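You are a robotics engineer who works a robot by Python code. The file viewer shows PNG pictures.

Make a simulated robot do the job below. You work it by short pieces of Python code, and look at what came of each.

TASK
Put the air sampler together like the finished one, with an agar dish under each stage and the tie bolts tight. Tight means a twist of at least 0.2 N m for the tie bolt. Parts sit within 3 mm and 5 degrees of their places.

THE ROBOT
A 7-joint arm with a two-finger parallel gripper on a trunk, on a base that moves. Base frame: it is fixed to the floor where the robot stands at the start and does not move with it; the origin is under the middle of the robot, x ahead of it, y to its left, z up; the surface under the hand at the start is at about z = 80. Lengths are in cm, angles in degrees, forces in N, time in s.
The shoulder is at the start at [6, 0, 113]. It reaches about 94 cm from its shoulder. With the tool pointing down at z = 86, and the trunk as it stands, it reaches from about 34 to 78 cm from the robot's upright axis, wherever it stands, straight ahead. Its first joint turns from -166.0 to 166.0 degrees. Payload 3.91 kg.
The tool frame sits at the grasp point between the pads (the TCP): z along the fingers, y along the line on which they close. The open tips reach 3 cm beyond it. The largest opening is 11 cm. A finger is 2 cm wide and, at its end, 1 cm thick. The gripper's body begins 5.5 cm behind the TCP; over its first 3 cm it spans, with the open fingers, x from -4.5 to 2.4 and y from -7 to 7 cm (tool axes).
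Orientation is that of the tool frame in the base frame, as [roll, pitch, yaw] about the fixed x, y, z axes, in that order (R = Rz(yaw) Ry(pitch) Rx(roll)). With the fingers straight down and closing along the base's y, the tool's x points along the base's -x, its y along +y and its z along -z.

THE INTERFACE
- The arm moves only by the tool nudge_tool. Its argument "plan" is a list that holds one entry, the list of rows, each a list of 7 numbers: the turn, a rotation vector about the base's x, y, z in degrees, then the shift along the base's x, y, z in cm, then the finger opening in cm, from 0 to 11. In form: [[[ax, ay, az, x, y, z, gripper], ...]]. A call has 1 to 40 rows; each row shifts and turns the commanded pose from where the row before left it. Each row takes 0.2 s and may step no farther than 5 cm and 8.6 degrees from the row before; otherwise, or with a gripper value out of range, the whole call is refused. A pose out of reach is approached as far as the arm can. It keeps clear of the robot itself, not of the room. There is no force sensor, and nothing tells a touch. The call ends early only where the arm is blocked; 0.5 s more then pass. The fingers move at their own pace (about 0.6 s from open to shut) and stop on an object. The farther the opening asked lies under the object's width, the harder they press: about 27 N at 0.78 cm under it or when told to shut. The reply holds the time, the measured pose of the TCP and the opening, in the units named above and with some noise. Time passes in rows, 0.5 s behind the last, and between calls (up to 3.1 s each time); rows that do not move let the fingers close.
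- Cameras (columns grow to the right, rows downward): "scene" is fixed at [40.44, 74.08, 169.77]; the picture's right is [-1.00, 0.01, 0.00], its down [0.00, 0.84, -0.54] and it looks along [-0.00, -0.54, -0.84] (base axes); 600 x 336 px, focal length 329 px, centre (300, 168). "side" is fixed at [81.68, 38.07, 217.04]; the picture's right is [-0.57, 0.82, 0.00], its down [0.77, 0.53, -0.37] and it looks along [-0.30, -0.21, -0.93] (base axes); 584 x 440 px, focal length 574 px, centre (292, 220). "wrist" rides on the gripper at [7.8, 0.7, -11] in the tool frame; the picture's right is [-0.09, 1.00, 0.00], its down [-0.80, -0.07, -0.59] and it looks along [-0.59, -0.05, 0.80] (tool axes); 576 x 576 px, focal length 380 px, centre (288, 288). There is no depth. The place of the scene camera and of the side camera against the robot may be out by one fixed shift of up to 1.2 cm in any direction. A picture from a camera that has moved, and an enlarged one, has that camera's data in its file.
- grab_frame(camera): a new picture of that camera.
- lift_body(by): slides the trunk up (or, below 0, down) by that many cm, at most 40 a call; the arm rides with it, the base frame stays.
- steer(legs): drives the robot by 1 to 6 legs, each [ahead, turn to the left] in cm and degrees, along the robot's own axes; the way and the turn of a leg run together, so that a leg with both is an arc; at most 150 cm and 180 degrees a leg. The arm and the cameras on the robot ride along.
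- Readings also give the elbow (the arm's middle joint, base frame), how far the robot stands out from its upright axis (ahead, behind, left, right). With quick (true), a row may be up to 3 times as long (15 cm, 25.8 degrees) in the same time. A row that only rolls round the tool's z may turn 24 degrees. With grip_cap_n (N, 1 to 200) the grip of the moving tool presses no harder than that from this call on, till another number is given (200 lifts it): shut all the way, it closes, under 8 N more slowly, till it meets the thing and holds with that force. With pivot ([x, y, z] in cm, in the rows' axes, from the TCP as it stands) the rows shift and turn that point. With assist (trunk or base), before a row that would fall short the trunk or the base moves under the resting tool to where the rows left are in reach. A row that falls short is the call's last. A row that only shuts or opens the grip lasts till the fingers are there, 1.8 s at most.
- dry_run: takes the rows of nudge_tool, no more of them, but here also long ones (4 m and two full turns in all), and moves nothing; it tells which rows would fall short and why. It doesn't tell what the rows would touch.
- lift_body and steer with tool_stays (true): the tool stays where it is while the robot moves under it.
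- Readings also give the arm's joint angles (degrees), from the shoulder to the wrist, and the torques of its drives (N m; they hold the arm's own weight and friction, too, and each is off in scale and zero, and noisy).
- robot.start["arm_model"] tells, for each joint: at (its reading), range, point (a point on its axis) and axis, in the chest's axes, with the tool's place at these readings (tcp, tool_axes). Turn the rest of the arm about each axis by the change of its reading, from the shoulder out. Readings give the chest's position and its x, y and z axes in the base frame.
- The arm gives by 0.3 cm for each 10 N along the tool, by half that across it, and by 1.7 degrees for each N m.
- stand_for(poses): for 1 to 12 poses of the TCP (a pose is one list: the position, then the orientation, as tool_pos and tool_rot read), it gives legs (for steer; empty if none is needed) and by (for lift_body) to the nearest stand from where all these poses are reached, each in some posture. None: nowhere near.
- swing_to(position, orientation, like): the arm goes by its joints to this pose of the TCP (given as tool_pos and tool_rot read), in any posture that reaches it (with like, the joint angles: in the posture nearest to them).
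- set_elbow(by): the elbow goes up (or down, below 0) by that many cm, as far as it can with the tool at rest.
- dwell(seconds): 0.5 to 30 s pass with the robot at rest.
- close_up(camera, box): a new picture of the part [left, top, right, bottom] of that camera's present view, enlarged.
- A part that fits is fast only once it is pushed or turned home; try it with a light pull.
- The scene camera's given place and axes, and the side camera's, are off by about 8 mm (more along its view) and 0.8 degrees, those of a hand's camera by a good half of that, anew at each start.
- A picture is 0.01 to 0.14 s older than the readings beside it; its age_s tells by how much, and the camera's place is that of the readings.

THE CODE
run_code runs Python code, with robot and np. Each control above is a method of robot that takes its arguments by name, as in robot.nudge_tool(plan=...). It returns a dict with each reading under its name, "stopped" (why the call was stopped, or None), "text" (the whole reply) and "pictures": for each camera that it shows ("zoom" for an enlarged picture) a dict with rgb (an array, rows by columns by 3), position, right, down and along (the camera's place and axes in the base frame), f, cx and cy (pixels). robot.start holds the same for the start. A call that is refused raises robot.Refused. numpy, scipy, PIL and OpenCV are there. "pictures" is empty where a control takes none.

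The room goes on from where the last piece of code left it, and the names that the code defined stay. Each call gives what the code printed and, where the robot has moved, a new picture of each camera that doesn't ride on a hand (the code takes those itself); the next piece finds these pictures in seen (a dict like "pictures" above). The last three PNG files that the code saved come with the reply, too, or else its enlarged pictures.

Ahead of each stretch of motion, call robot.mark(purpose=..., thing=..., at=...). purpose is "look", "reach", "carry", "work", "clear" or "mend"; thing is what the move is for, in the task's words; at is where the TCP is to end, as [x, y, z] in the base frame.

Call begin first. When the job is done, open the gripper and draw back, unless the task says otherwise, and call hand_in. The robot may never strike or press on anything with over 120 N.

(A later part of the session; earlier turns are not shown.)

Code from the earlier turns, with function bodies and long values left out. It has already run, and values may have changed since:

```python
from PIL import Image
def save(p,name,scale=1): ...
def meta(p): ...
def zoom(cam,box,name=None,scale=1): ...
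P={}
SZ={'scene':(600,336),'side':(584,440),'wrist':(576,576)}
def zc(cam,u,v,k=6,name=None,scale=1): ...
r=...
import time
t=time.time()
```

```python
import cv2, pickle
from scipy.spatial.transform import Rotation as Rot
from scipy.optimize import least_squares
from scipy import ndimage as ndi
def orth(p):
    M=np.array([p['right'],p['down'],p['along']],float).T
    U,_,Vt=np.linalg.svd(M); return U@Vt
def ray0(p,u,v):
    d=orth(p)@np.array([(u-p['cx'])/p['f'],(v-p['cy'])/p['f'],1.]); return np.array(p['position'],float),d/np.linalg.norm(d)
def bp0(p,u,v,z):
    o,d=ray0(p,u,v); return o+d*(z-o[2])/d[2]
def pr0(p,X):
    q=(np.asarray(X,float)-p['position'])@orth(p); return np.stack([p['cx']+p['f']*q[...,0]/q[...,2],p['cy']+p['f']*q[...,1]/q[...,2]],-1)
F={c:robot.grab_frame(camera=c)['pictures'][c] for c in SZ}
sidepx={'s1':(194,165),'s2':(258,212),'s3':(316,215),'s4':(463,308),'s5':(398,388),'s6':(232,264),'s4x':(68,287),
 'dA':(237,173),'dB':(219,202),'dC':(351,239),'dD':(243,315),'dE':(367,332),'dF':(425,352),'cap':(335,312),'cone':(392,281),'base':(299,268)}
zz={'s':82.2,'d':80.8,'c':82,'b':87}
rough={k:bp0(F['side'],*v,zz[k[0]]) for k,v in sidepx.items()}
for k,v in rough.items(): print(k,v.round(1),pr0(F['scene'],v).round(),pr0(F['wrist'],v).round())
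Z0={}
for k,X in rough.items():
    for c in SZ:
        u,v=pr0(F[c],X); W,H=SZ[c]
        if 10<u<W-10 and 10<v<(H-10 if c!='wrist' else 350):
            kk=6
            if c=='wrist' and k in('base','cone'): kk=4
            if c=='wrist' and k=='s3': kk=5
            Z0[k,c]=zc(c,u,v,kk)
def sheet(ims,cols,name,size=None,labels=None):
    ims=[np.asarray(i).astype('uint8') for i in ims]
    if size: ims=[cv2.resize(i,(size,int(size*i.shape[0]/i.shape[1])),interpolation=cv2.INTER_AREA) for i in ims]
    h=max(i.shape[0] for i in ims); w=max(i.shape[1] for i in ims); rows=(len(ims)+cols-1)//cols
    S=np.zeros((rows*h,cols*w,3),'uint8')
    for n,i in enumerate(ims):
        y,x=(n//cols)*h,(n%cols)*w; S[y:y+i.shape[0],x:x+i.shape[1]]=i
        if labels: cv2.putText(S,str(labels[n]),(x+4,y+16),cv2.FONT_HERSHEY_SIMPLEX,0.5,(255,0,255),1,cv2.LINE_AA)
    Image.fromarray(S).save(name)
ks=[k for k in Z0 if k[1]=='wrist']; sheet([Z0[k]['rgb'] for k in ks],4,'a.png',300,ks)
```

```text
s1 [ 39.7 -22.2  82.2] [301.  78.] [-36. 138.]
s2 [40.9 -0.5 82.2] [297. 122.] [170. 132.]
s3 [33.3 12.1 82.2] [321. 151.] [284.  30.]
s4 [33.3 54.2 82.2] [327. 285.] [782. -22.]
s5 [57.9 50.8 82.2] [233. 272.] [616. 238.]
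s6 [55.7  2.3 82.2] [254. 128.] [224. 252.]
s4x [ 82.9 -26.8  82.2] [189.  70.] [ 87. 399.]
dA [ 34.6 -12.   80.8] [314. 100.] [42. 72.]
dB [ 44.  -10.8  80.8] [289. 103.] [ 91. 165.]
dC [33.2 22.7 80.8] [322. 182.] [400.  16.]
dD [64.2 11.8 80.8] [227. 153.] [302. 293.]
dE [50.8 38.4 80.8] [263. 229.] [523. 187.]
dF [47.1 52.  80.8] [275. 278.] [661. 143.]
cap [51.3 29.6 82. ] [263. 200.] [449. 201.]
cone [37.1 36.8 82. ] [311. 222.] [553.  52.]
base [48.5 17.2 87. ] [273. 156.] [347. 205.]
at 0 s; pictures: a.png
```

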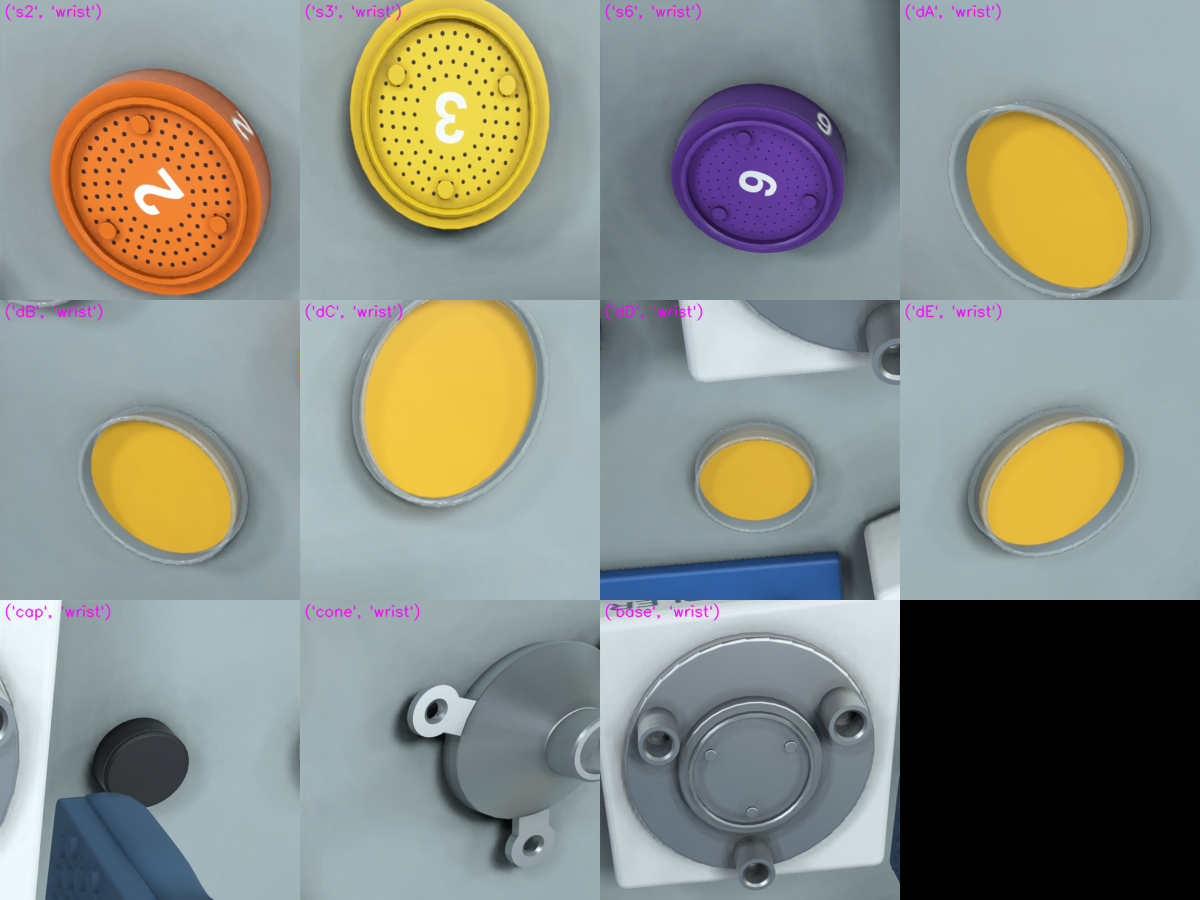

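```python
def numeral(p,guess=None):
    a=p['rgb'].astype(float); hsv=cv2.cvtColor(p['rgb'].astype('uint8'),cv2.COLOR_RGB2HSV)
    sat=hsv[...,1]>90
    lab,n=ndi.label(sat); 
    H,W=sat.shape
    if guess is None: guess=(W/2,H/2)
    best=None
    for i in range(1,n+1):
        m=lab==i
        if m.sum()<3000: continue
        cy,cx=ndi.center_of_mass(m); d=np.hypot(cx-guess[0],cy-guess[1])
        if best is None or d<best[0]: best=(d,m,cx,cy)
    m=ndi.binary_fill_holes(best[1])
    mn=a.min(2); bg=np.median(mn[m]); fg=np.percentile(mn[ndi.binary_erosion(m,iterations=8)],99.5)
    w=(mn>(bg+fg)/2)&ndi.binary_erosion(m,iterations=5)
    lab,n=ndi.label(w); sz=ndi.sum(w,lab,range(1,n+1)); i=np.argmax(sz)+1
    cy,cx=ndi.center_of_mass(lab==i); return cx+.5,cy+.5
obs=[]  # (name, cam, pic, u, v, sigma_px)
for k in ['s1','s2','s3','s4','s5','s6']:
    for c in SZ:
        if (k,c) in Z0 and not (k=='s1' and c=='scene'):
            u,v=numeral(Z0[k,c],pr0(Z0[k,c],rough[k])); obs.append((k+'n',c,Z0[k,c],u,v,0.7)); print(k,c,round(u,1),round(v,1))
def add(pic,c,s,d,sig=1.0):
    for k,(u,v) in d.items(): obs.append((k,c,pic,u/s,v/s,sig))
add(P['w_base'],'wrist',2,dict(padM=(425,575),padP=(731,543),padX=(584,793),soM=(226,537),soP=(959,458),soX=(601,1032)))
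add(P['s_base'],'scene',2,dict(padX=(510,247),padM=(641,183),padP=(639,306),soX=(392,214),soM=(693,71),soP=(692,352)))
add(P['d_base6'],'side',2,dict(padM=(537,316),padP=(701,418),padX=(526,502),soM=(473,175),soP=(845,411),soX=(446,599)))
add(P['w_cone'],'wrist',1.6,dict(lug1=(292,311),lug2=(665,828)),1.5)
add(P['s_right'],'scene',2,dict(lug1=(792,120),lug2=(678,222),lug3=(838,264),ctop=(772,162),cap=(516,82)))
add(P['d_base'],'side',2,dict(lug1=(888,398),lug2=(941,621),lug3=(1111,475),ctop=(1002,460),cap=(617,693)))
add(P['s_rack'],'scene',2,dict(b1=(497,68),b2=(482,137),b3=(467,210),t1=(467,342),t2=(454,412)))
add(P['d_rack'],'side',2,dict(b1=(324,160),b2=(453,248),b3=(585,339),t1=(738,453),t2=(851,529),t3=(966,608)))
add(P['s_fin2'],'scene',2,dict(fX=(344,160),fM=(674,50),fP=(580,321),fcap=(502,116)))
pf=dict(P['d_rack']); pf.update(f=2295.1,cx=360.0,cy=-380.0)
add(pf,'side',1,dict(fM=(250,88),fP=(386,204),fX=(215,268),fcap=(282,178)),1.5)
zgroup={'sn':['s1n','s2n','s3n','s4n','s5n','s6n'],'pad':['padM','padP','padX'],'so':['soM','soP','soX'],'lug':['lug1','lug2','lug3'],'ctop':['ctop'],'cap':['cap'],'b':['b1','b2','b3'],'t':['t1','t2','t3'],'f':['fX','fM','fP'],'fcap':['fcap']}
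z0={'sn':82,'pad':87,'so':89,'lug':81,'ctop':85,'cap':82,'b':98,'t':92,'f':105,'fcap':106}
g_of={n:g for g,l in zgroup.items() for n in l}; names=list(g_of); gs=list(zgroup)
def campose(p,d):
    R=orth(p); return np.array(p['position'],float)+R@d[3:6], R@Rot.from_rotvec(np.radians(d[:3])).as_matrix()
def prj(p,d,X):
    o,R=campose(p,d); q=(np.asarray(X,float)-o)@R
    return np.stack([p['cx']+p['f']*q[...,0]/q[...,2],p['cy']+p['f']*q[...,1]/q[...,2]],-1)
cams=['scene','side','wrist']
def unpack(x):
    D={c:x[6*i:6*i+6] for i,c in enumerate(cams)}; zs=dict(zip(gs,x[18:18+len(gs)])); xy=x[18+len(gs):].reshape(-1,2)
    return D,{n:np.array([*xy[i],zs[g_of[n]]]) for i,n in enumerate(names)}
def res(x):
    D,X=unpack(x); r=[]
    for n,c,p,u,v,s in obs: r+=list((prj(p,D[c],X[n])-[u,v])/s)
    for c in cams:
        sa,st=(0.6,1.0) if c!='wrist' else (0.3,0.3)
        r+=list(D[c][:3]/sa)+list(D[c][3:]/st)
    return np.array(r)
x0=np.r_[np.zeros(18),[z0[g] for g in gs],np.concatenate([[bp0(o[2],o[3],o[4],z0[g_of[n]])[:2] for o in obs if o[0]==n][0] for n in names])]
sol=least_squares(res,x0); D,X=unpack(sol.x)
np.set_printoptions(precision=3,suppress=True,linewidth=160)
print(D); 
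for n in names: print(n,X[n])
rr=sol.fun[:2*len(obs)].reshape(-1,2); print(np.sqrt((rr**2).mean()))
for o,r_ in zip(obs,rr):
    if abs(r_).max()>1.2: print(o[0],o[1],r_)
```

```text
s1 side 295.3 222.7
s2 scene 304.8 169.6
s2 side 288.8 222.6
s2 wrist 302.5 370.3
s3 scene 306.2 167.5
s3 side 289.4 219.0
s3 wrist 285.4 224.6
s4 scene 298.9 169.5
s4 side 292.7 226.3
s5 scene 298.7 168.8
s5 side 292.3 229.4
s6 scene 305.7 171.1
s6 side 291.0 224.2
s6 wrist 302.8 350.5
{'scene': array([ 0.237, -0.488, -0.196, -0.062,  0.18 , -0.101]), 'side': array([-0.062, -0.092, -0.11 , -0.082,  0.198,  0.157]), 'wrist': array([ 0.56 , -0.034,  0.139, -0.021, -0.002, -0.027])}
s1n [ 40.373 -21.752  82.623]
s2n [41.742 -0.435 82.623]
s3n [33.93  11.981 82.623]
s4n [34.022 54.119 82.623]
s5n [58.591 50.888 82.623]
s6n [56.464  2.5   82.623]
padM [47.653 15.156 88.15 ]
padP [47.562 18.947 88.15 ]
padX [50.889 17.135 88.15 ]
soM [46.333 12.711 89.543]
soP [46.136 21.321 89.543]
soX [53.696 17.181 89.543]
lug1 [36.4   31.749 81.985]
lug2 [42.587 37.797 81.985]
lug3 [34.201 40.144 81.985]
ctop [37.711 36.567 86.953]
cap [51.656 29.485 82.049]
b1 [ 73.459 -17.748  98.017]
b2 [ 73.313 -11.272  98.017]
b3 [73.169 -4.786 98.017]
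t1 [73.041  1.7   94.063]
t2 [72.87   7.149 94.063]
t3 [72.745 12.651 94.063]
fX [ 76.546  25.921 104.169]
fM [ 68.672  22.327 104.169]
fP [ 69.461  30.914 104.169]
fcap [ 71.544  26.376 106.64 ]
0.36983860575191063
soP side [ 0.241 -2.362]
at 0 s; pictures: none, as the robot has not moved
```

```python
def grad(p,s=1.0):
    if '_g' not in p or p.get('_gs')!=s:
        a=p['rgb'].astype(np.float32)
        p['_g']=(np.stack([ndi.gaussian_filter(a[...,i],s,order=(0,1)) for i in range(3)],-1),np.stack([ndi.gaussian_filter(a[...,i],s,order=(1,0)) for i in range(3)],-1)); p['_gs']=s
    return p['_g']
def samp(img,uv):
    uv=np.asarray(uv,np.float32); sh=uv.shape[:-1]; f=uv.reshape(-1,2)
    out=np.stack([ndi.map_coordinates(img[...,i],[f[:,1]-.5,f[:,0]-.5],order=1,mode='constant') for i in range(img.shape[2])],-1)
    return out.reshape(*sh,-1)
def circ(c,r,z,th): 
    th=np.radians(th); return np.stack([c[0]+r*np.cos(th),c[1]+r*np.sin(th),np.full(len(th),z)],-1)
def cscore(p,d,c,r,z,th,s=1.0,clip=8):
    gx,gy=grad(p,s); uv=prj(p,d,circ(c,r,z,th)); t=prj(p,d,circ(c,r,z,th+0.5))-uv; t/=np.linalg.norm(t,axis=1)[:,None]
    g=samp(gx,uv)*t[:,1:2]-samp(gy,uv)*t[:,0:1]
    return np.tanh(np.linalg.norm(g,axis=1)/clip).mean()
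def hough(p,d,c,rs,zs,th=np.arange(0,360,3.),n=10,clip=8):
    S=np.array([[cscore(p,d,c,r,z,th,clip=clip) for r in rs] for z in zs])
    mx=(S==ndi.maximum_filter(S,5)); idx=np.argwhere(mx); idx=sorted(idx,key=lambda i:-S[i[0],i[1]])[:n]
    return [(round(rs[j],3),round(zs[i],3),round(S[i,j],2)) for i,j in idx]
def overlay(p,d,curves,name,scale=2,pts=None):
    im=cv2.resize(p['rgb'].astype('uint8'),None,fx=scale,fy=scale,interpolation=cv2.INTER_CUBIC)
    cols=[(255,0,0),(0,255,0),(0,255,255),(255,0,255),(255,255,0),(0,0,255),(255,128,0)]
    for i,C in enumerate(curves):
        uv=prj(p,d,C)*scale-.5
        for u,v in uv:
            if abs(u)<5000 and abs(v)<5000: cv2.circle(im,(int(u*16),int(v*16)),16,cols[i%7],-1,cv2.LINE_AA,4)
    if name: Image.fromarray(im).save(name)
    return im
TH=np.arange(0,360,5.)
cb=(X['padM']+X['padP']+X['padX'])/3; print(cb,(X['soM']+X['soP']+X['soX'])/3)
print(hough(P['w_base'],D['wrist'],cb,np.arange(2.5,3.8,.02),np.arange(87,88.8,.03),n=12))
print(hough(P['w_base'],D['wrist'],cb,np.arange(5.8,6.6,.03),np.arange(86.4,88,.04),n=5))
print(hough(P['w_base'],D['wrist'],X['soM'],np.arange(.5,1.1,.015),np.arange(89.1,89.9,.03),n=6))
c6=bp0(P['w_6'],0,0,0)
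print(hough(P['w_6'],D['wrist'],X['s6n'],np.arange(2.5,3.8,.02),np.arange(82,83.4,.03),n=10,clip=4))
```

```text
[48.701 17.079 88.15 ] [48.722 17.071 89.543]
[(np.float64(2.84), np.float64(88.29), np.float64(0.98)), (np.float64(3.46), np.float64(87.93), np.float64(0.97)), (np.float64(3.0), np.float64(87.93), np.float64(0.92)), (np.float64(2.9), np.float64(87.9), np.float64(0.91)), (np.float64(2.96), np.float64(87.75), np.float64(0.91)), (np.float64(2.98), np.float64(88.26), np.float64(0.9)), (np.float64(3.06), np.float64(88.08), np.float64(0.88)), (np.float64(3.46), np.float64(87.15), np.float64(0.81)), (np.float64(3.4), np.float64(87.0), np.float64(0.8)), (np.float64(3.24), np.float64(87.27), np.float64(0.77)), (np.float64(3.32), np.float64(87.48), np.float64(0.77)), (np.float64(3.3), np.float64(87.12), np.float64(0.73))]
[(np.float64(6.1), np.float64(87.2), np.float64(0.89)), (np.float64(6.04), np.float64(87.4), np.float64(0.87)), (np.float64(6.28), np.float64(86.88), np.float64(0.83)), (np.float64(6.19), np.float64(87.04), np.float64(0.81)), (np.float64(6.1), np.float64(87.68), np.float64(0.67))]
[(np.float64(0.74), np.float64(89.58), np.float64(0.95)), (np.float64(0.635), np.float64(89.31), np.float64(0.95)), (np.float64(0.95), np.float64(89.58), np.float64(0.94)), (np.float64(0.83), np.float64(89.88), np.float64(0.72)), (np.float64(0.755), np.float64(89.1), np.float64(0.68)), (np.float64(0.605), np.float64(89.88), np.float64(0.64))]
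[(np.float64(2.82), np.float64(82.93), np.float64(0.99)), (np.float64(3.48), np.float64(82.66), np.float64(0.99)), (np.float64(3.04), np.float64(82.99), np.float64(0.96)), (np.float64(2.78), np.float64(82.75), np.float64(0.92)), (np.float64(2.86), np.float64(82.57), np.float64(0.91)), (np.float64(2.94), np.float64(82.72), np.float64(0.9)), (np.float64(2.94), np.float64(82.45), np.float64(0.9)), (np.float64(3.02), np.float64(82.63), np.float64(0.89)), (np.float64(3.2), np.float64(82.09), np.float64(0.78)), (np.float64(3.02), np.float64(83.32), np.float64(0.77))]
at 0 s; pictures: none, as the robot has not moved
```

```python
def hough(p,d,c,rs,zs,th=np.arange(0,360,3.),n=10,clip=8):
    S=np.array([[cscore(p,d,c,r,z,th,clip=clip) for r in rs] for z in zs])
    mx=(S==ndi.maximum_filter(S,5)); idx=np.argwhere(mx); idx=sorted(idx,key=lambda i:-S[i[0],i[1]])[:n]
    return [(round(float(rs[j]),3),round(float(zs[i]),3),round(float(S[i,j]),2)) for i,j in idx]
def nearang(p,c): return np.degrees(np.arctan2(p['position'][1]-c[1],p['position'][0]-c[0]))
for k,p,c in [('s6n',P['w_6'],'wrist'),('s2n',Z0['s2','wrist'],'wrist'),('s6n',Z0['s6','scene'],'scene'),('s2n',Z0['s2','scene'],'scene'),('s1n',Z0['s1','side'],'side')]:
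    a=nearang(p,X[k]); print(k,c,hough(p,D[c],X[k],np.array([3.485]),np.arange(79.5,82,.02),th=a+np.arange(-60,60,2.),n=2,clip=20))
# pads on base
print(hough(P['w_base'],D['wrist'],X['padM'],np.arange(.2,.4,.01),np.arange(87.9,88.4,.02),n=3))
pD=zc('wrist',304,302,6); pB=zc('wrist',95,177,6)
save(pD,'a.png',2); save(pB,'b.png',2)
pR=zc('scene',201,122,6); save(pR,'c.png',2)
```

```text
s6n wrist [(3.485, 80.72, 0.82), (3.485, 81.04, 0.25)]
s2n wrist [(3.485, 80.8, 0.85), (3.485, 81.24, 0.34)]
s6n scene [(3.485, 80.7, 0.76), (3.485, 81.92, 0.23)]
s2n scene [(3.485, 80.68, 0.96), (3.485, 81.26, 0.29)]
s1n side [(3.485, 80.68, 0.75), (3.485, 81.08, 0.28)]
[(0.28, 88.14, 0.88), (0.25, 88.24, 0.84), (0.31, 88.06, 0.83)]
at 0 s; pictures: a.png, b.png, c.png
```

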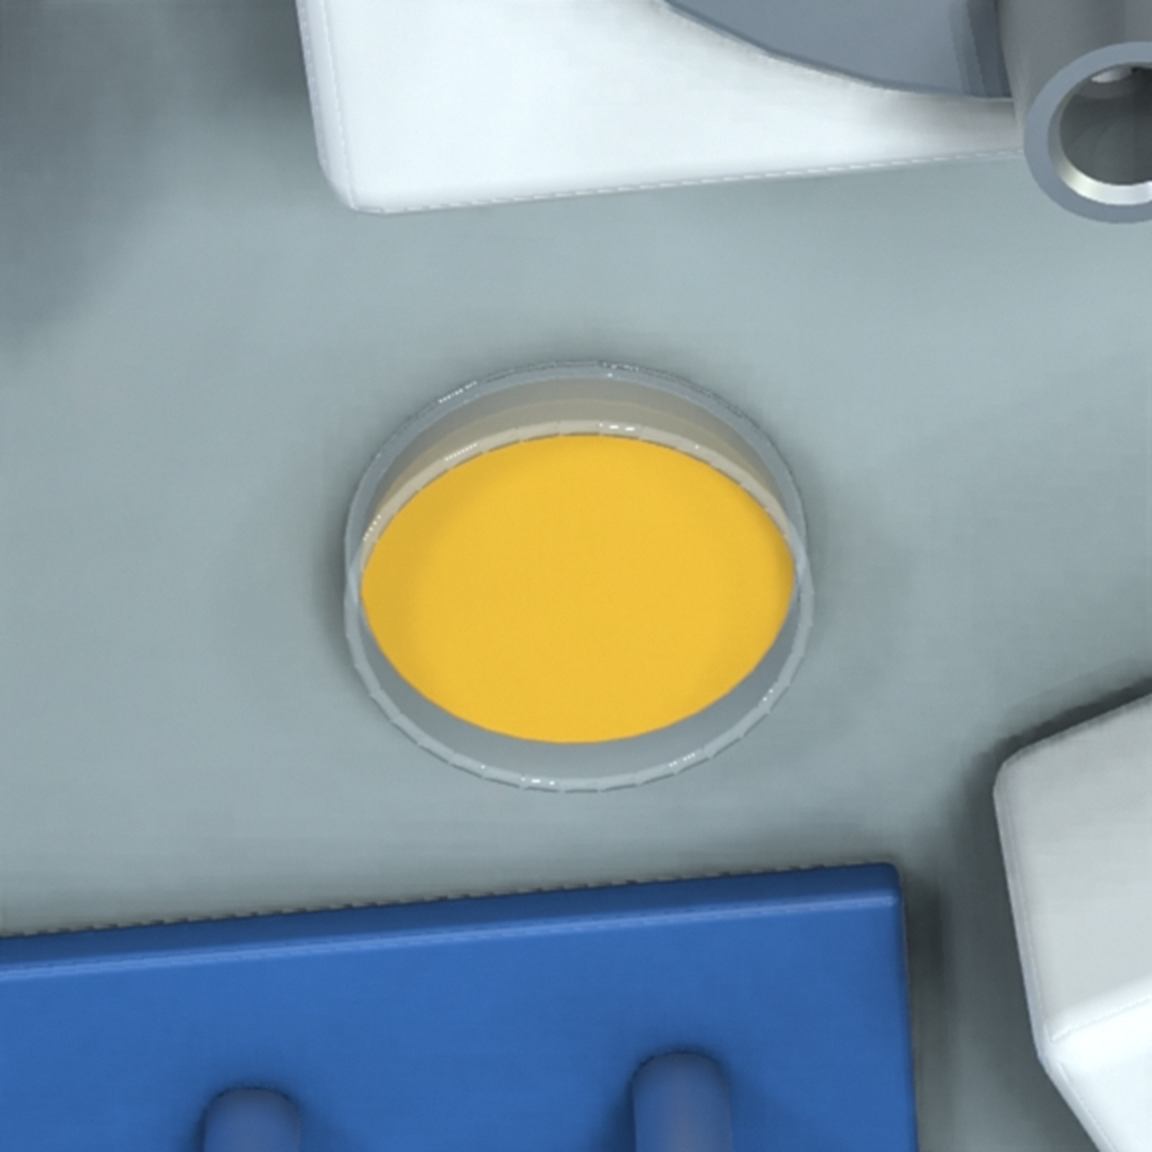

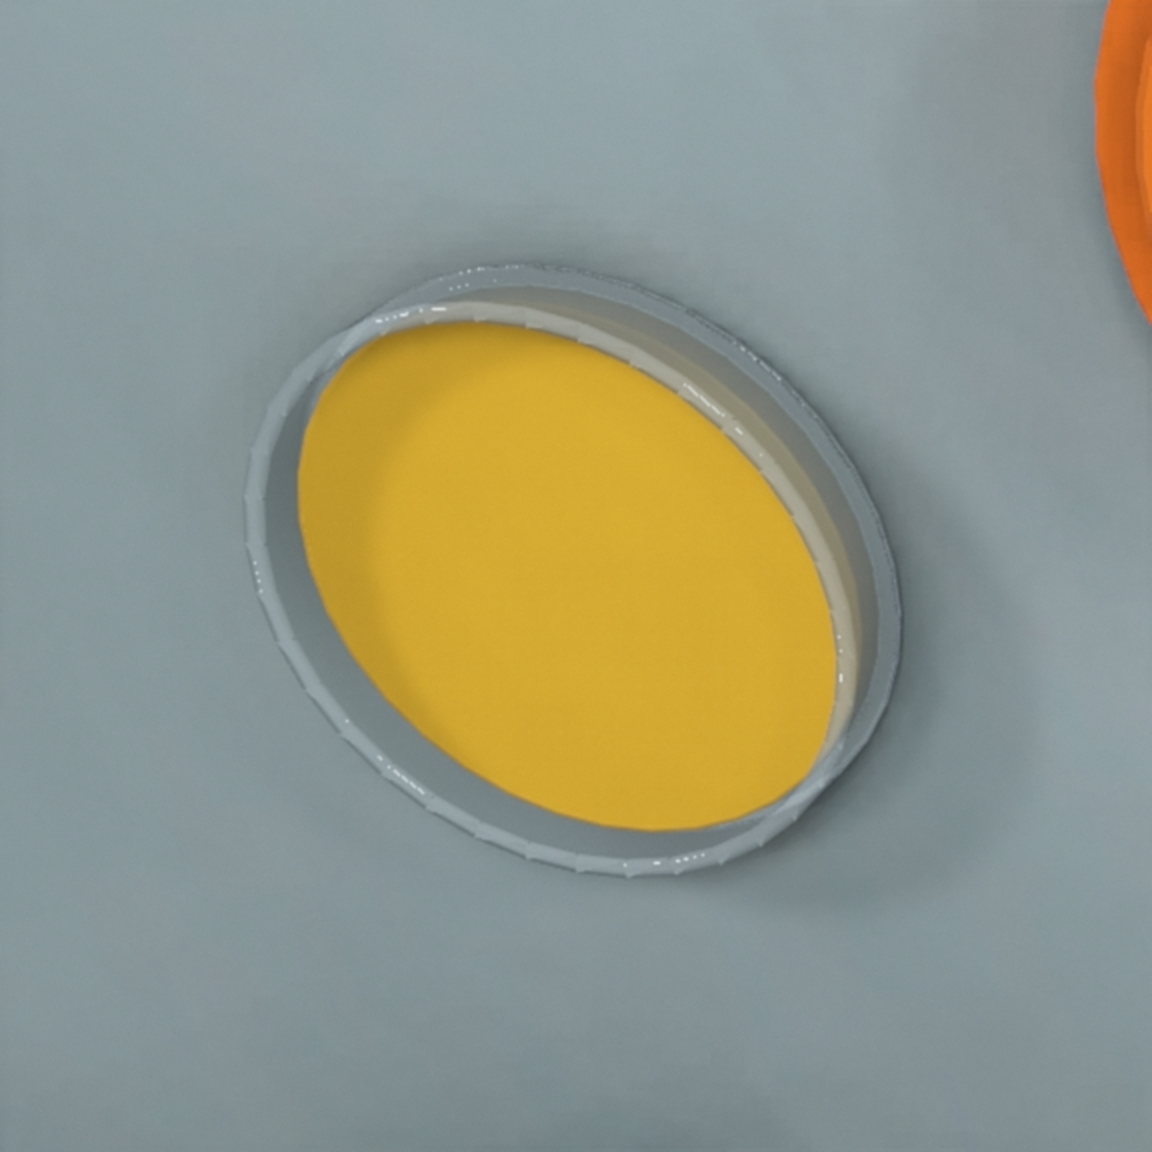

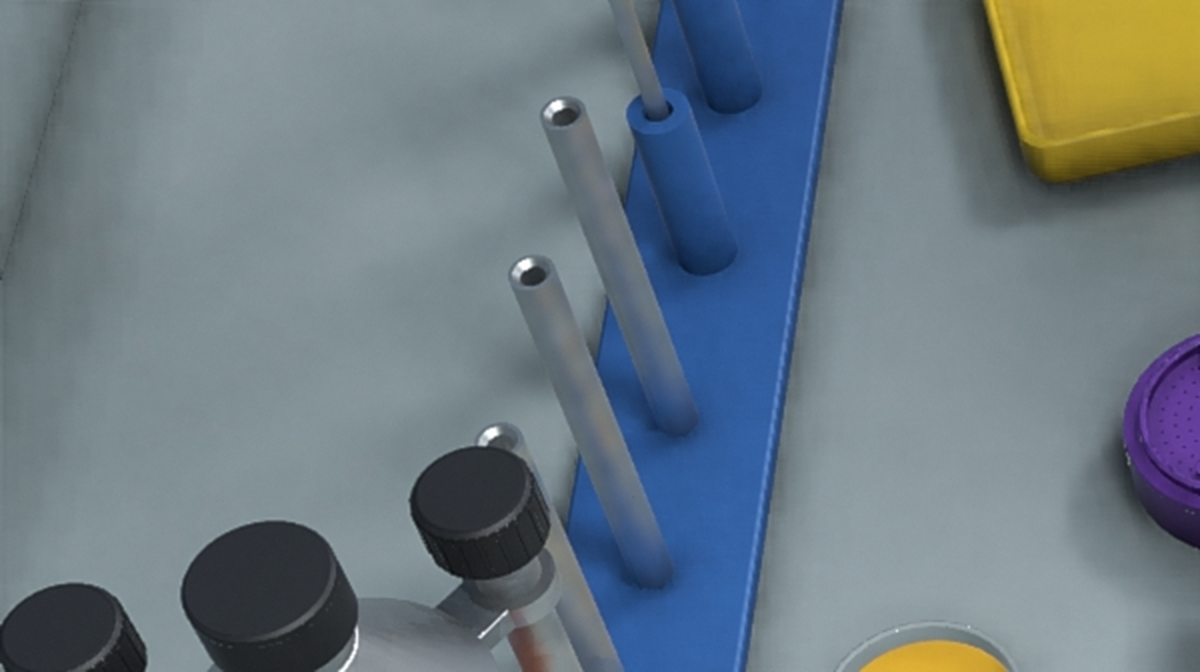

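```python
def rays(p,d,uv):
    o,R=campose(p,d); uv=np.asarray(uv,float)
    v=np.stack([(uv[...,0]-p['cx'])/p['f'],(uv[...,1]-p['cy'])/p['f'],np.ones(uv.shape[:-1])],-1)@R.T
    return o,v
def atz(o,v,z): return o[:2]+v[...,:2]*((z-o[2])/v[...,2])[...,None]
def bp(p,d,u,v,z):
    o,w=rays(p,d,[u,v]); return np.r_[atz(o,w,z),z]
def contour_pts(field,thr,seed,n=120,border=3):
    m=field>thr; lab,k=ndi.label(m)
    m2=None; best=1e9
    for i,s in enumerate(ndi.find_objects(lab)):
        mm=lab==i+1
        if (s[0].stop-s[0].start)*(s[1].stop-s[1].start)<1500: continue
        cy,cx=ndi.center_of_mass(mm); dd=np.hypot(cx-seed[0],cy-seed[1])
        if dd<best: best=dd; m2=mm
    m2=ndi.binary_fill_holes(m2)
    cs,_=cv2.findContours(m2.astype('uint8'),cv2.RETR_EXTERNAL,cv2.CHAIN_APPROX_NONE); c=max(cs,key=len)[:,0,:].astype(float)+.5
    H,W=m.shape; c=c[(c[:,0]>border)&(c[:,0]<W-border)&(c[:,1]>border)&(c[:,1]<H-border)]
    c=c[np.linspace(0,len(c)-1,n).astype(int)]
    sm=ndi.gaussian_filter(m2.astype(float),3); gy,gx=np.gradient(sm)
    nrm=-samp(np.stack([gx,gy],-1),c); nrm/=np.linalg.norm(nrm,axis=1)[:,None]+1e-9
    ts=np.arange(-4,4.01,.25); prof=samp(field[...,None].astype(np.float32),c[:,None,:]+nrm[:,None,:]*ts[None,:,None])[...,0]
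    hi=prof[:,:4].mean(1); lo=prof[:,-4:].mean(1); w=np.clip((prof-lo[:,None])/(hi-lo+1e-6)[:,None],0,1)
    t=w.sum(1)*.25-4-.125
    return c+nrm*t[:,None]
def yellow(p):
    a=p['rgb'].astype(np.float32); return ndi.gaussian_filter((a[...,0]-a[...,2])/(a[...,0]+20),0.6)
def dish_pts(p,seed=None,thr=0.42):
    H,W=p['rgb'].shape[:2]; return contour_pts(yellow(p),thr,seed if seed is not None else (W/2,H/2))
def dish_res(o,v,c,ra,za,ri,zr):
    return np.maximum(np.linalg.norm(atz(o,v,za)-c[:2],axis=1)-ra,np.linalg.norm(atz(o,v,zr)-c[:2],axis=1)-ri)
dobs=[]
Z0['dD','wrist']=pD; Z0['dB','wrist']=pB
for k in ['dA','dB','dC','dD','dE','dF']:
    for c in cams:
        if (k,c) not in Z0 or (k,c) in [('dA','scene'),('dF','side'),('dE','side')]: continue
        p=Z0[k,c]; dobs.append((k,c,p,dish_pts(p,pr0(p,rough[k]))))
dn=['dA','dB','dC','dD','dE','dF']
def r2(x):
    return np.concatenate([dish_res(*rays(p,D[c],uv),x[4+2*dn.index(k):6+2*dn.index(k)],*x[:4]) for k,c,p,uv in dobs])
s=least_squares(r2,np.r_[2.55,81.3,2.55,81.9,np.concatenate([rough[k][:2]+[.5,0] for k in dn])],loss='soft_l1',f_scale=.02)
print(s.x[:4],s.x[4:].reshape(-1,2),np.abs(s.fun).reshape(len(dobs),-1).mean(1))
for i,k in enumerate(dn): X[k]=np.r_[s.x[4+2*i:6+2*i],s.x[3]]
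print(hough(pB,D['wrist'],X['dB'],np.arange(2.4,2.9,.015),np.arange(80.4,82.3,.02),n=8,clip=4))
pFL=zc('wrist',130,268,6,'a.png',2); pFR=zc('wrist',445,245,6,'b.png',2)
pFS=zc('scene',306,88,6,'c.png',2)
```

```text
[ 2.55  81.22   2.578 81.932] [[ 35.593 -11.692]
 [ 44.684 -10.513]
 [ 33.893  22.71 ]
 [ 64.742  11.9  ]
 [ 51.462  38.439]
 [ 47.828  51.943]] [0.018 0.016 0.01  0.01  0.012 0.012 0.011 0.02  0.009 0.012 0.023 0.016 0.019 0.005]
[(2.565, 81.84, 1.0), (2.715, 81.84, 0.99), (2.55, 81.16, 0.97), (2.49, 81.34, 0.95), (2.64, 81.68, 0.91), (2.64, 81.98, 0.91), (2.64, 80.96, 0.9), (2.415, 81.48, 0.86)]
at 0 s; pictures: a.png, b.png, c.png
```

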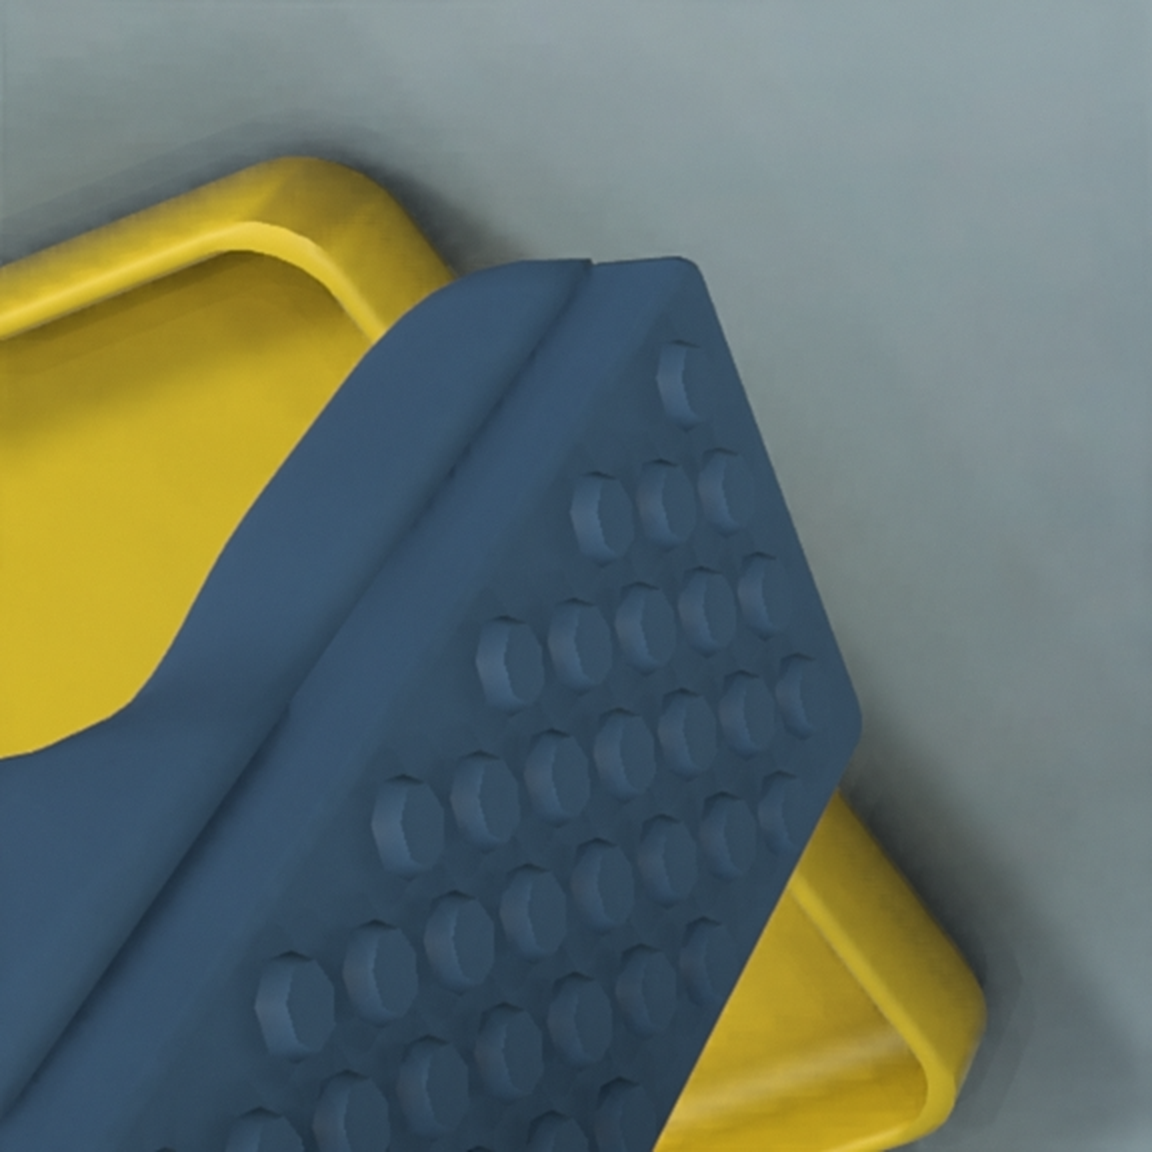

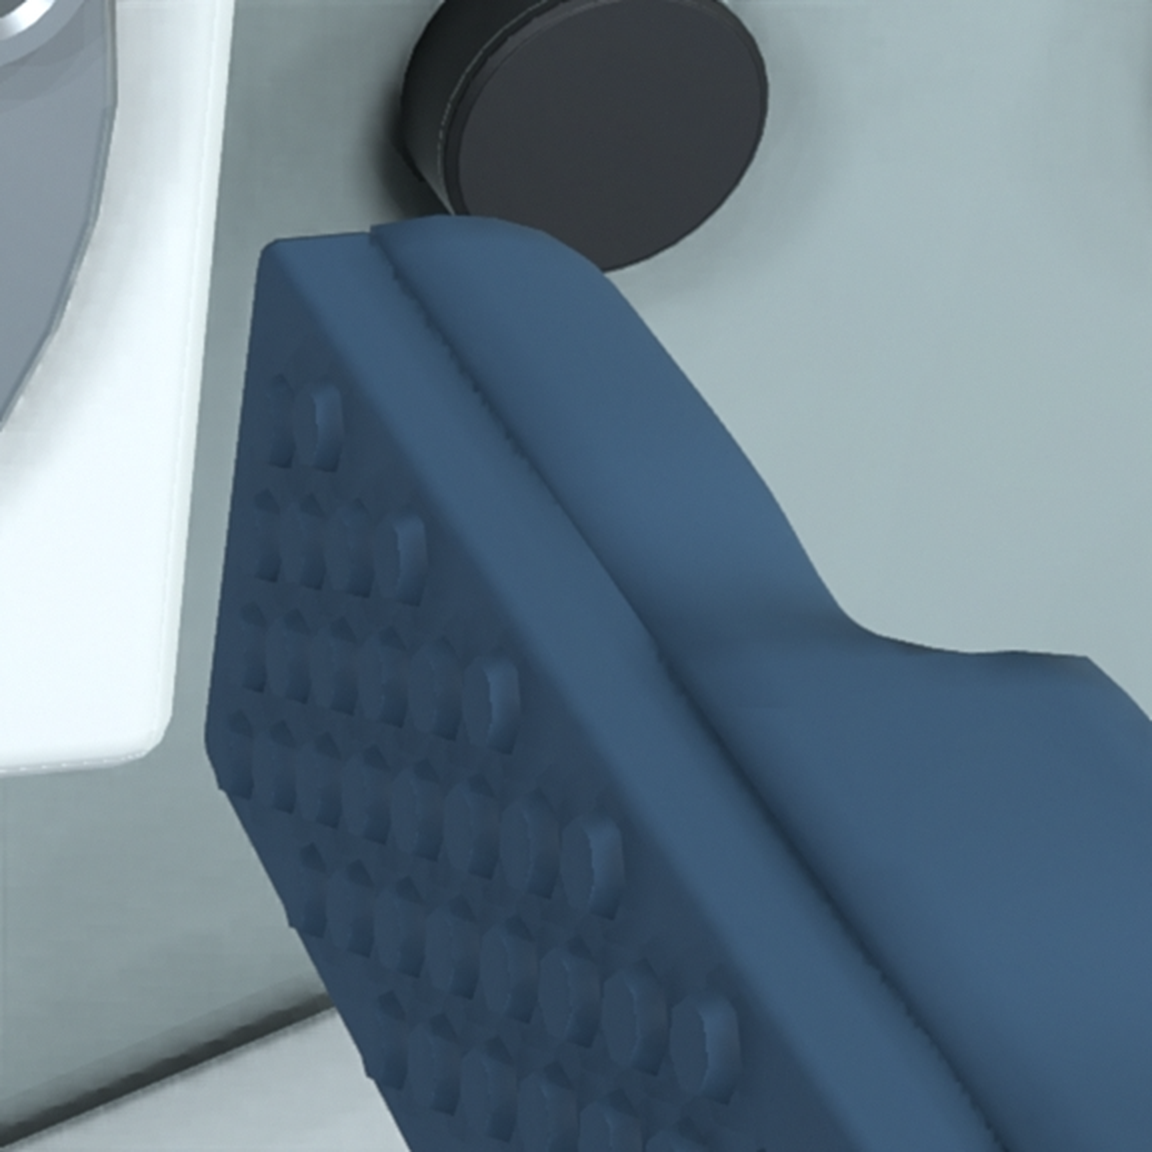

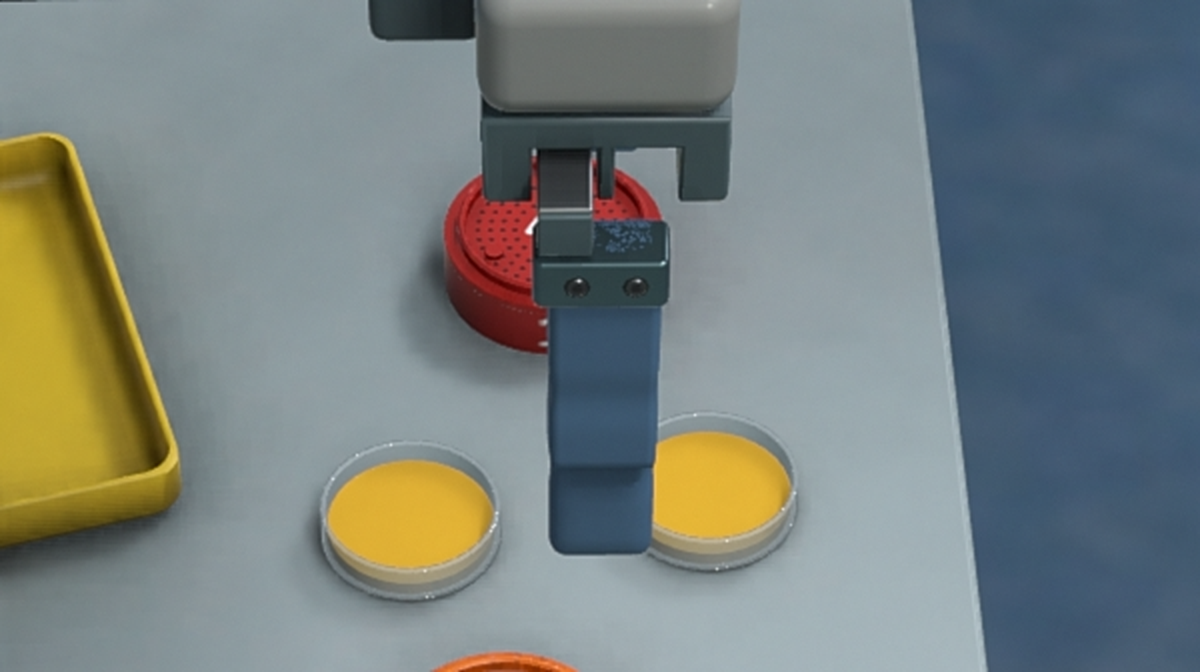

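```python
for d in (np.zeros(6),D['wrist']):
  for z in (109.40,):
    pts=[bp(pFL,d,696/2,257/2,z),bp(pFL,d,866/2,728/2,z),bp(pFR,d,262/2,240/2,z),bp(pFR,d,203/2,750/2,z)]
    print(np.array(pts),np.mean(pts,0),pts[2][1]-pts[0][1],pts[3][1]-pts[1][1])
print(bp(pFS,D['scene'],551/2,553/2,109.4),bp(pFS,D['scene'],652/2,553/2,109.4))
for nm,pos in [('s5',[58.6,50.9,84]),('s4',[34,54,84]),('s3',[33.9,12,84]),('dA',[35.6,-11.7,84]),('s1',[40.4,-21.7,84]),('b1',[73.5,-17.7,100]),('b1up',[73.5,-17.7,108]),('over',[46.3,12.7,122]),('over',[53.7,17.2,122])]:
    dlt=np.array(pos)-robot.start['tool_pos']
    r=robot.dry_run(plan=[[[0,0,0,*dlt,8]]]); print(nm,r['text'])
```

```text
[[ 39.01    5.639 109.4  ]
 [ 41.053   5.634 109.4  ]
 [ 38.891  17.253 109.4  ]
 [ 40.93   17.277 109.4  ]] [ 39.971  11.451 109.4  ] 11.614007314372033 11.642432565102002
[[ 38.807   5.66  109.4  ]
 [ 40.828   5.659 109.4  ]
 [ 38.726  17.23  109.4  ]
 [ 40.746  17.242 109.4  ]] [ 39.776  11.448 109.4  ] 11.570348768396286 11.582593724636865
[ 40.445  17.386 109.4  ] [ 38.358  17.393 109.4  ]
s5 every row is in reach
s4 every row is in reach
s3 every row is in reach
dA every row is in reach
s1 every row is in reach
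b1 every row is in reach
b1up every row is in reach
over every row is in reach
over every row is in reach
at 0 s; pictures: scene, side
```

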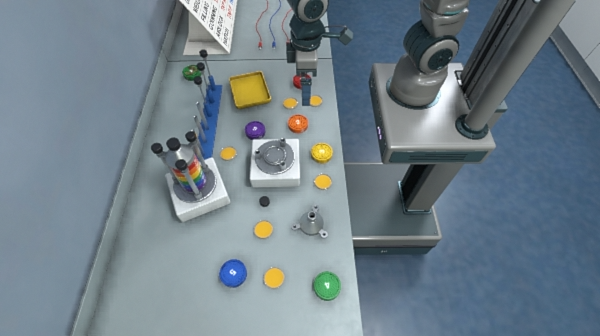

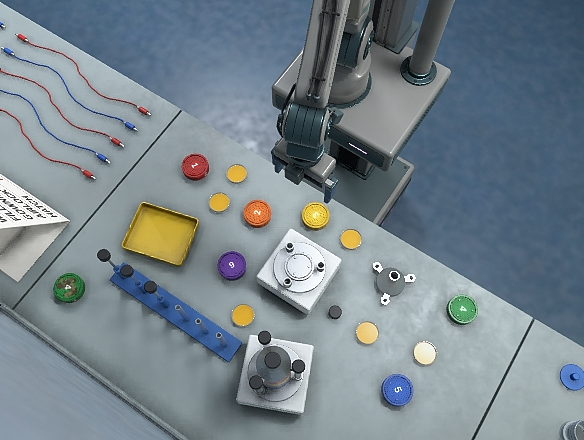

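```python
R0=np.diag([-1.,1.,-1.])
def Rz(a): return Rot.from_euler('z',a,degrees=True).as_matrix()
def Rtool(rot): return Rot.from_euler('xyz',rot,degrees=True).as_matrix()
class S: pass
S.pos=np.array([39.45,11.88,112.42]); S.yaw=0.; S.grip=11.; S.last=robot.start; S.log=[]; S.tilt=np.zeros(3)
def polyline(pts,rad):
    pts=[np.array(p,float) for p in pts]; out=[pts[0]]; idx=[0]
    if np.isscalar(rad): rad=[rad]*len(pts)
    for i in range(1,len(pts)-1):
        a,b,c=pts[i-1],pts[i],pts[i+1]; la=np.linalg.norm(b-a); lc=np.linalg.norm(c-b)
        ra=min(rad[i-1],la*(0.5 if i>1 else 1.0)); rc=min(rad[i-1]*1.5,lc*(0.5 if i<len(pts)-2 else 1.0))
        p0=b+(a-b)/la*ra; p2=b+(c-b)/lc*rc
        for t in np.linspace(0,1,21):
            out.append((1-t)**2*p0+2*t*(1-t)*b+t*t*p2)
            if abs(t-.5)<1e-6: idx.append(len(out)-1)
    out.append(pts[-1]); idx.append(len(out)-1); out=np.array(out)
    s=np.r_[0,np.cumsum(np.linalg.norm(np.diff(out,axis=0),axis=1))]
    return out,s,s[idx]
def plan_path(pts,yaw=None,grip=None,rad=4.,vmax=4.4,acc=1.1,v0=0.6,v1=0.4,yawspan=None,gripspan=None,slow0=0.,slow1=0.,start=None):
    p0,y0,g0=(S.pos,S.yaw,S.grip) if start is None else start
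    yaw=y0 if yaw is None else yaw; grip=g0 if grip is None else grip
    out,s,sk=polyline([p0]+list(pts),rad); L=s[-1]
    if yawspan is None: yawspan=(sk[1]*0.9 if len(sk)>2 else 0, L if len(sk)<4 else sk[-2]+0.4*(L-sk[-2]))
    if gripspan is None: gripspan=yawspan
    g=np.linspace(0,L,max(int(L/0.02),20)+1)
    def sm(sp):
        t=np.clip((g-sp[0])/max(sp[1]-sp[0],1e-6),0,1); return 0.5*t+0.5*t*t*(3-2*t)
    Y=y0+(yaw-y0)*sm(yawspan); G=g0+(grip-g0)*sm(gripspan)
    v=np.minimum(vmax,np.minimum(np.sqrt(v0**2+2*acc*np.maximum(g-slow0,0)),np.sqrt(v1**2+2*acc*np.maximum(L-g-slow1,0))))
    dy=np.abs(np.gradient(Y,g)); v=np.minimum(v,8.0/np.maximum(dy,1e-9))
    T=np.r_[0,np.cumsum(np.diff(g)/(0.5*(v[1:]+v[:-1])))]; n=max(int(np.ceil(T[-1])),1)
    ss=np.interp(np.linspace(0,T[-1],n+1),T,g)
    Pp=np.stack([np.interp(ss,s,out[:,i]) for i in range(3)],1)
    return np.c_[Pp,np.interp(ss,g,Y),np.interp(ss,g,G)]
def to_rows(tr):
    d=np.diff(tr,axis=0); return [[0.,0.,float(d[i,3]),*map(float,d[i,:3]),float(np.clip(tr[i+1,4],0,11))] for i in range(len(d))]
def tool_err(r):
    Rm=Rtool(r['tool_rot']); e=Rot.from_matrix(Rm@(Rz(S.yaw)@R0).T).as_rotvec(degrees=True)
    return np.array(r['tool_pos'])-S.pos,e
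def report(r,tag=''):
    dp,e=tool_err(r)
    print(tag,'t=%.1f'%r['time'],'cmd',S.pos.round(2),'yaw %.1f'%S.yaw,'| err',dp.round(2),e.round(2),'gap',r['finger_gap'],'stop',r['stopped'],'\n   q',r['joint angles'],'tq',r['joint torques'])
def run(tr,tag='',quiet=False,**kw):
    rows=to_rows(tr); k=0
    while k<len(rows):
        ch=rows[k:k+40]; r=robot.nudge_tool(plan=[ch],**kw); k+=len(ch)
        S.pos=tr[k,:3].copy(); S.yaw=float(tr[k,3]); S.grip=float(tr[k,4]); S.last=r; S.log.append((S.pos.copy(),S.yaw,S.grip,{a:b for a,b in r.items() if a!='pictures'}))
        if r['stopped']: print('STOPPED',r['text']); break
    if not quiet: report(r,tag)
    return r
def go(pts,tag='',cap=None,quiet=False,**kw):
    tr=plan_path(pts,**kw)
    return run(tr,tag,quiet,**({'grip_cap_n':cap} if cap else {}))
def setgrip(g,cap=None,tag='grip',extra=0):
    tr=np.array([[*S.pos,S.yaw,S.grip]]+[[*S.pos,S.yaw,g]]*(1+extra))
    return run(tr,tag,**({'grip_cap_n':cap} if cap else {}))
sh=np.array([0.05,0.38,-0.65])
tgt=X['dC']+sh
robot.mark(purpose='reach',thing='agar dish',at=[float(tgt[0]),float(tgt[1]),83.4])
tr=plan_path([[tgt[0],tgt[1],99],[tgt[0],tgt[1],89]],grip=7.6,yawspan=(0,15),rad=6); print(len(tr))
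r=run(tr); print(r['text']); print(r['pictures'].keys())
W1=robot.grab_frame(camera='wrist')['pictures']['wrist']; print(meta(W1)); save(W1,'a.png',2)
```

```text
11
 t=2.4 cmd [33.94 23.09 89.  ] yaw 0.0 | err [ 0.07 -0.21  0.23] [0.2 0.  0. ] gap 7.62 stop None 
   q [-34.4, 33.2, 5.5, 133.0, -12.1, 14.1, 50.8] tq [-0.83, -16.64, 0.29, -2.75, -0.08, -0.04, 0.01]
time: 2.4
tool_pos: [34.01, 22.88, 89.23]
tool_rot: [179.8, 0.0, -180.0]
finger_gap: 7.62
joint angles: [-34.4, 33.2, 5.5, 133.0, -12.1, 14.1, 50.8]
joint torques: [-0.83, -16.64, 0.29, -2.75, -0.08, -0.04, 0.01]
elbow: [25.44, 13.75, 142.77]
joints allow a turn about the tool's z of: [200.0, -280.0]
trunk travel left (down, up): [-57.5, 3.5]
robot x, y, heading: [-0.02, -0.06, -0.2]
stands out: [39.5, 25.0, 28.6, 25.8]
chest position: [-0.09, 0.06, 112.86]
chest axes: [[1.0, 0.0, -0.0001], [0.0, 1.0, -0.0003], [0.0001, 0.0003, 1.0]]
dict_keys([])
{'position': array([ 26.06,  23.59, 100.4 ]), 'right': array([0.09 , 0.996, 0.002]), 'down': array([ 0.801, -0.074,  0.595]), 'along': array([ 0.592, -0.052, -0.804]), 'f': 380.0, 'cx': 288.0, 'cy': 288.0, 'age_s': 0.013}
at 2 s; pictures: scene, side, a.png
```

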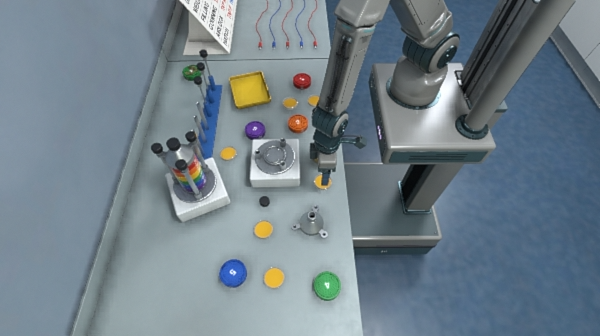

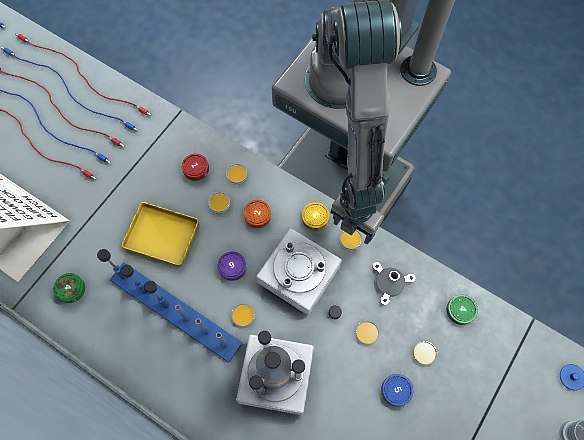

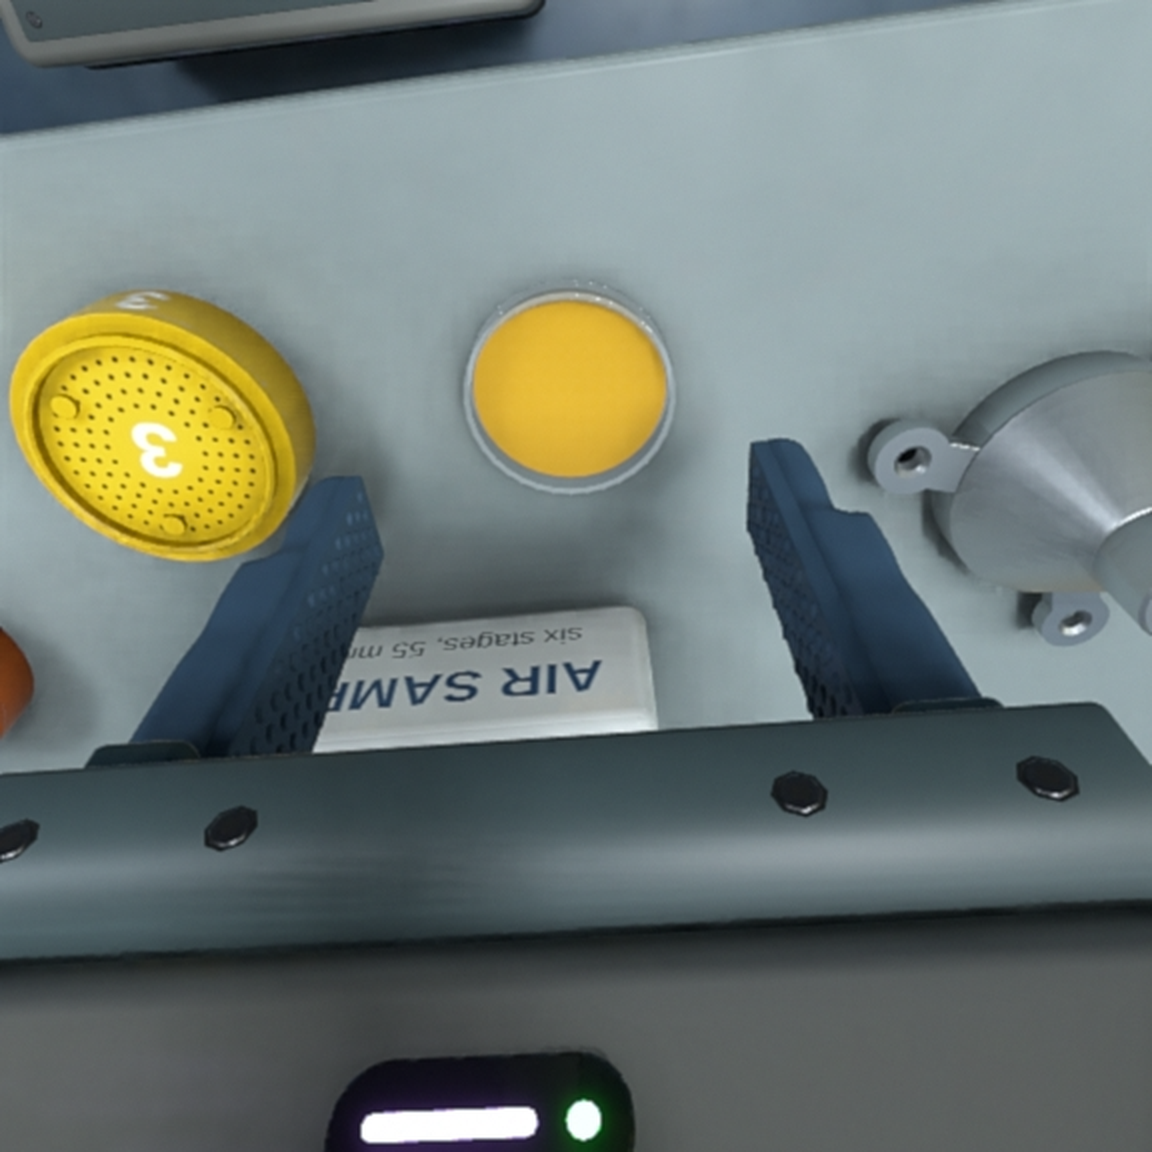

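```python
V1={}
V1['d']=zc('wrist',285,194,4); V1['s3']=zc('wrist',82,212,3); V1['lug']=zc('wrist',497,265,4); V1['FL']=zc('wrist',170,265,6); V1['FR']=zc('wrist',390,245,6)
for k in V1: print(k,meta(V1[k]))
print(np.array(V1['d']['position']).round(4),V1['d']['right'].tolist(),V1['d']['down'].tolist(),V1['d']['along'].tolist())
save(V1['lug'],'a.png',2); save(V1['FL'],'b.png',2); save(V1['FR'],'c.png',2)
```

```text
d {'position': array([ 26.06,  23.59, 100.4 ]), 'right': array([0.09 , 0.996, 0.002]), 'down': array([ 0.801, -0.074,  0.595]), 'along': array([ 0.592, -0.052, -0.804]), 'f': 1520.1, 'cx': 300.0, 'cy': 664.0, 'age_s': 0.013}
s3 {'position': array([ 26.06,  23.59, 100.4 ]), 'right': array([0.09 , 0.996, 0.002]), 'down': array([ 0.801, -0.074,  0.595]), 'along': array([ 0.592, -0.052, -0.804]), 'f': 1140.1, 'cx': 864.0, 'cy': 516.0, 'age_s': 0.013}
lug {'position': array([ 26.06,  23.59, 100.4 ]), 'right': array([0.09 , 0.996, 0.002]), 'down': array([ 0.801, -0.074,  0.595]), 'along': array([ 0.592, -0.052, -0.804]), 'f': 1520.1, 'cx': -548.0, 'cy': 380.0, 'age_s': 0.013}
FL {'position': array([ 26.06,  23.59, 100.4 ]), 'right': array([0.09 , 0.996, 0.002]), 'down': array([ 0.801, -0.074,  0.595]), 'along': array([ 0.592, -0.052, -0.804]), 'f': 2280.2, 'cx': 996.0, 'cy': 426.0, 'age_s': 0.013}
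FR {'position': array([ 26.06,  23.59, 100.4 ]), 'right': array([0.09 , 0.996, 0.002]), 'down': array([ 0.801, -0.074,  0.595]), 'along': array([ 0.592, -0.052, -0.804]), 'f': 2280.2, 'cx': -324.0, 'cy': 546.0, 'age_s': 0.013}
[ 26.06  23.59 100.4 ] [0.0905, 0.9959, 0.002] [0.8006, -0.074, 0.5947] [0.5924, -0.0522, -0.804]
at 2 s; pictures: a.png, b.png, c.png
```

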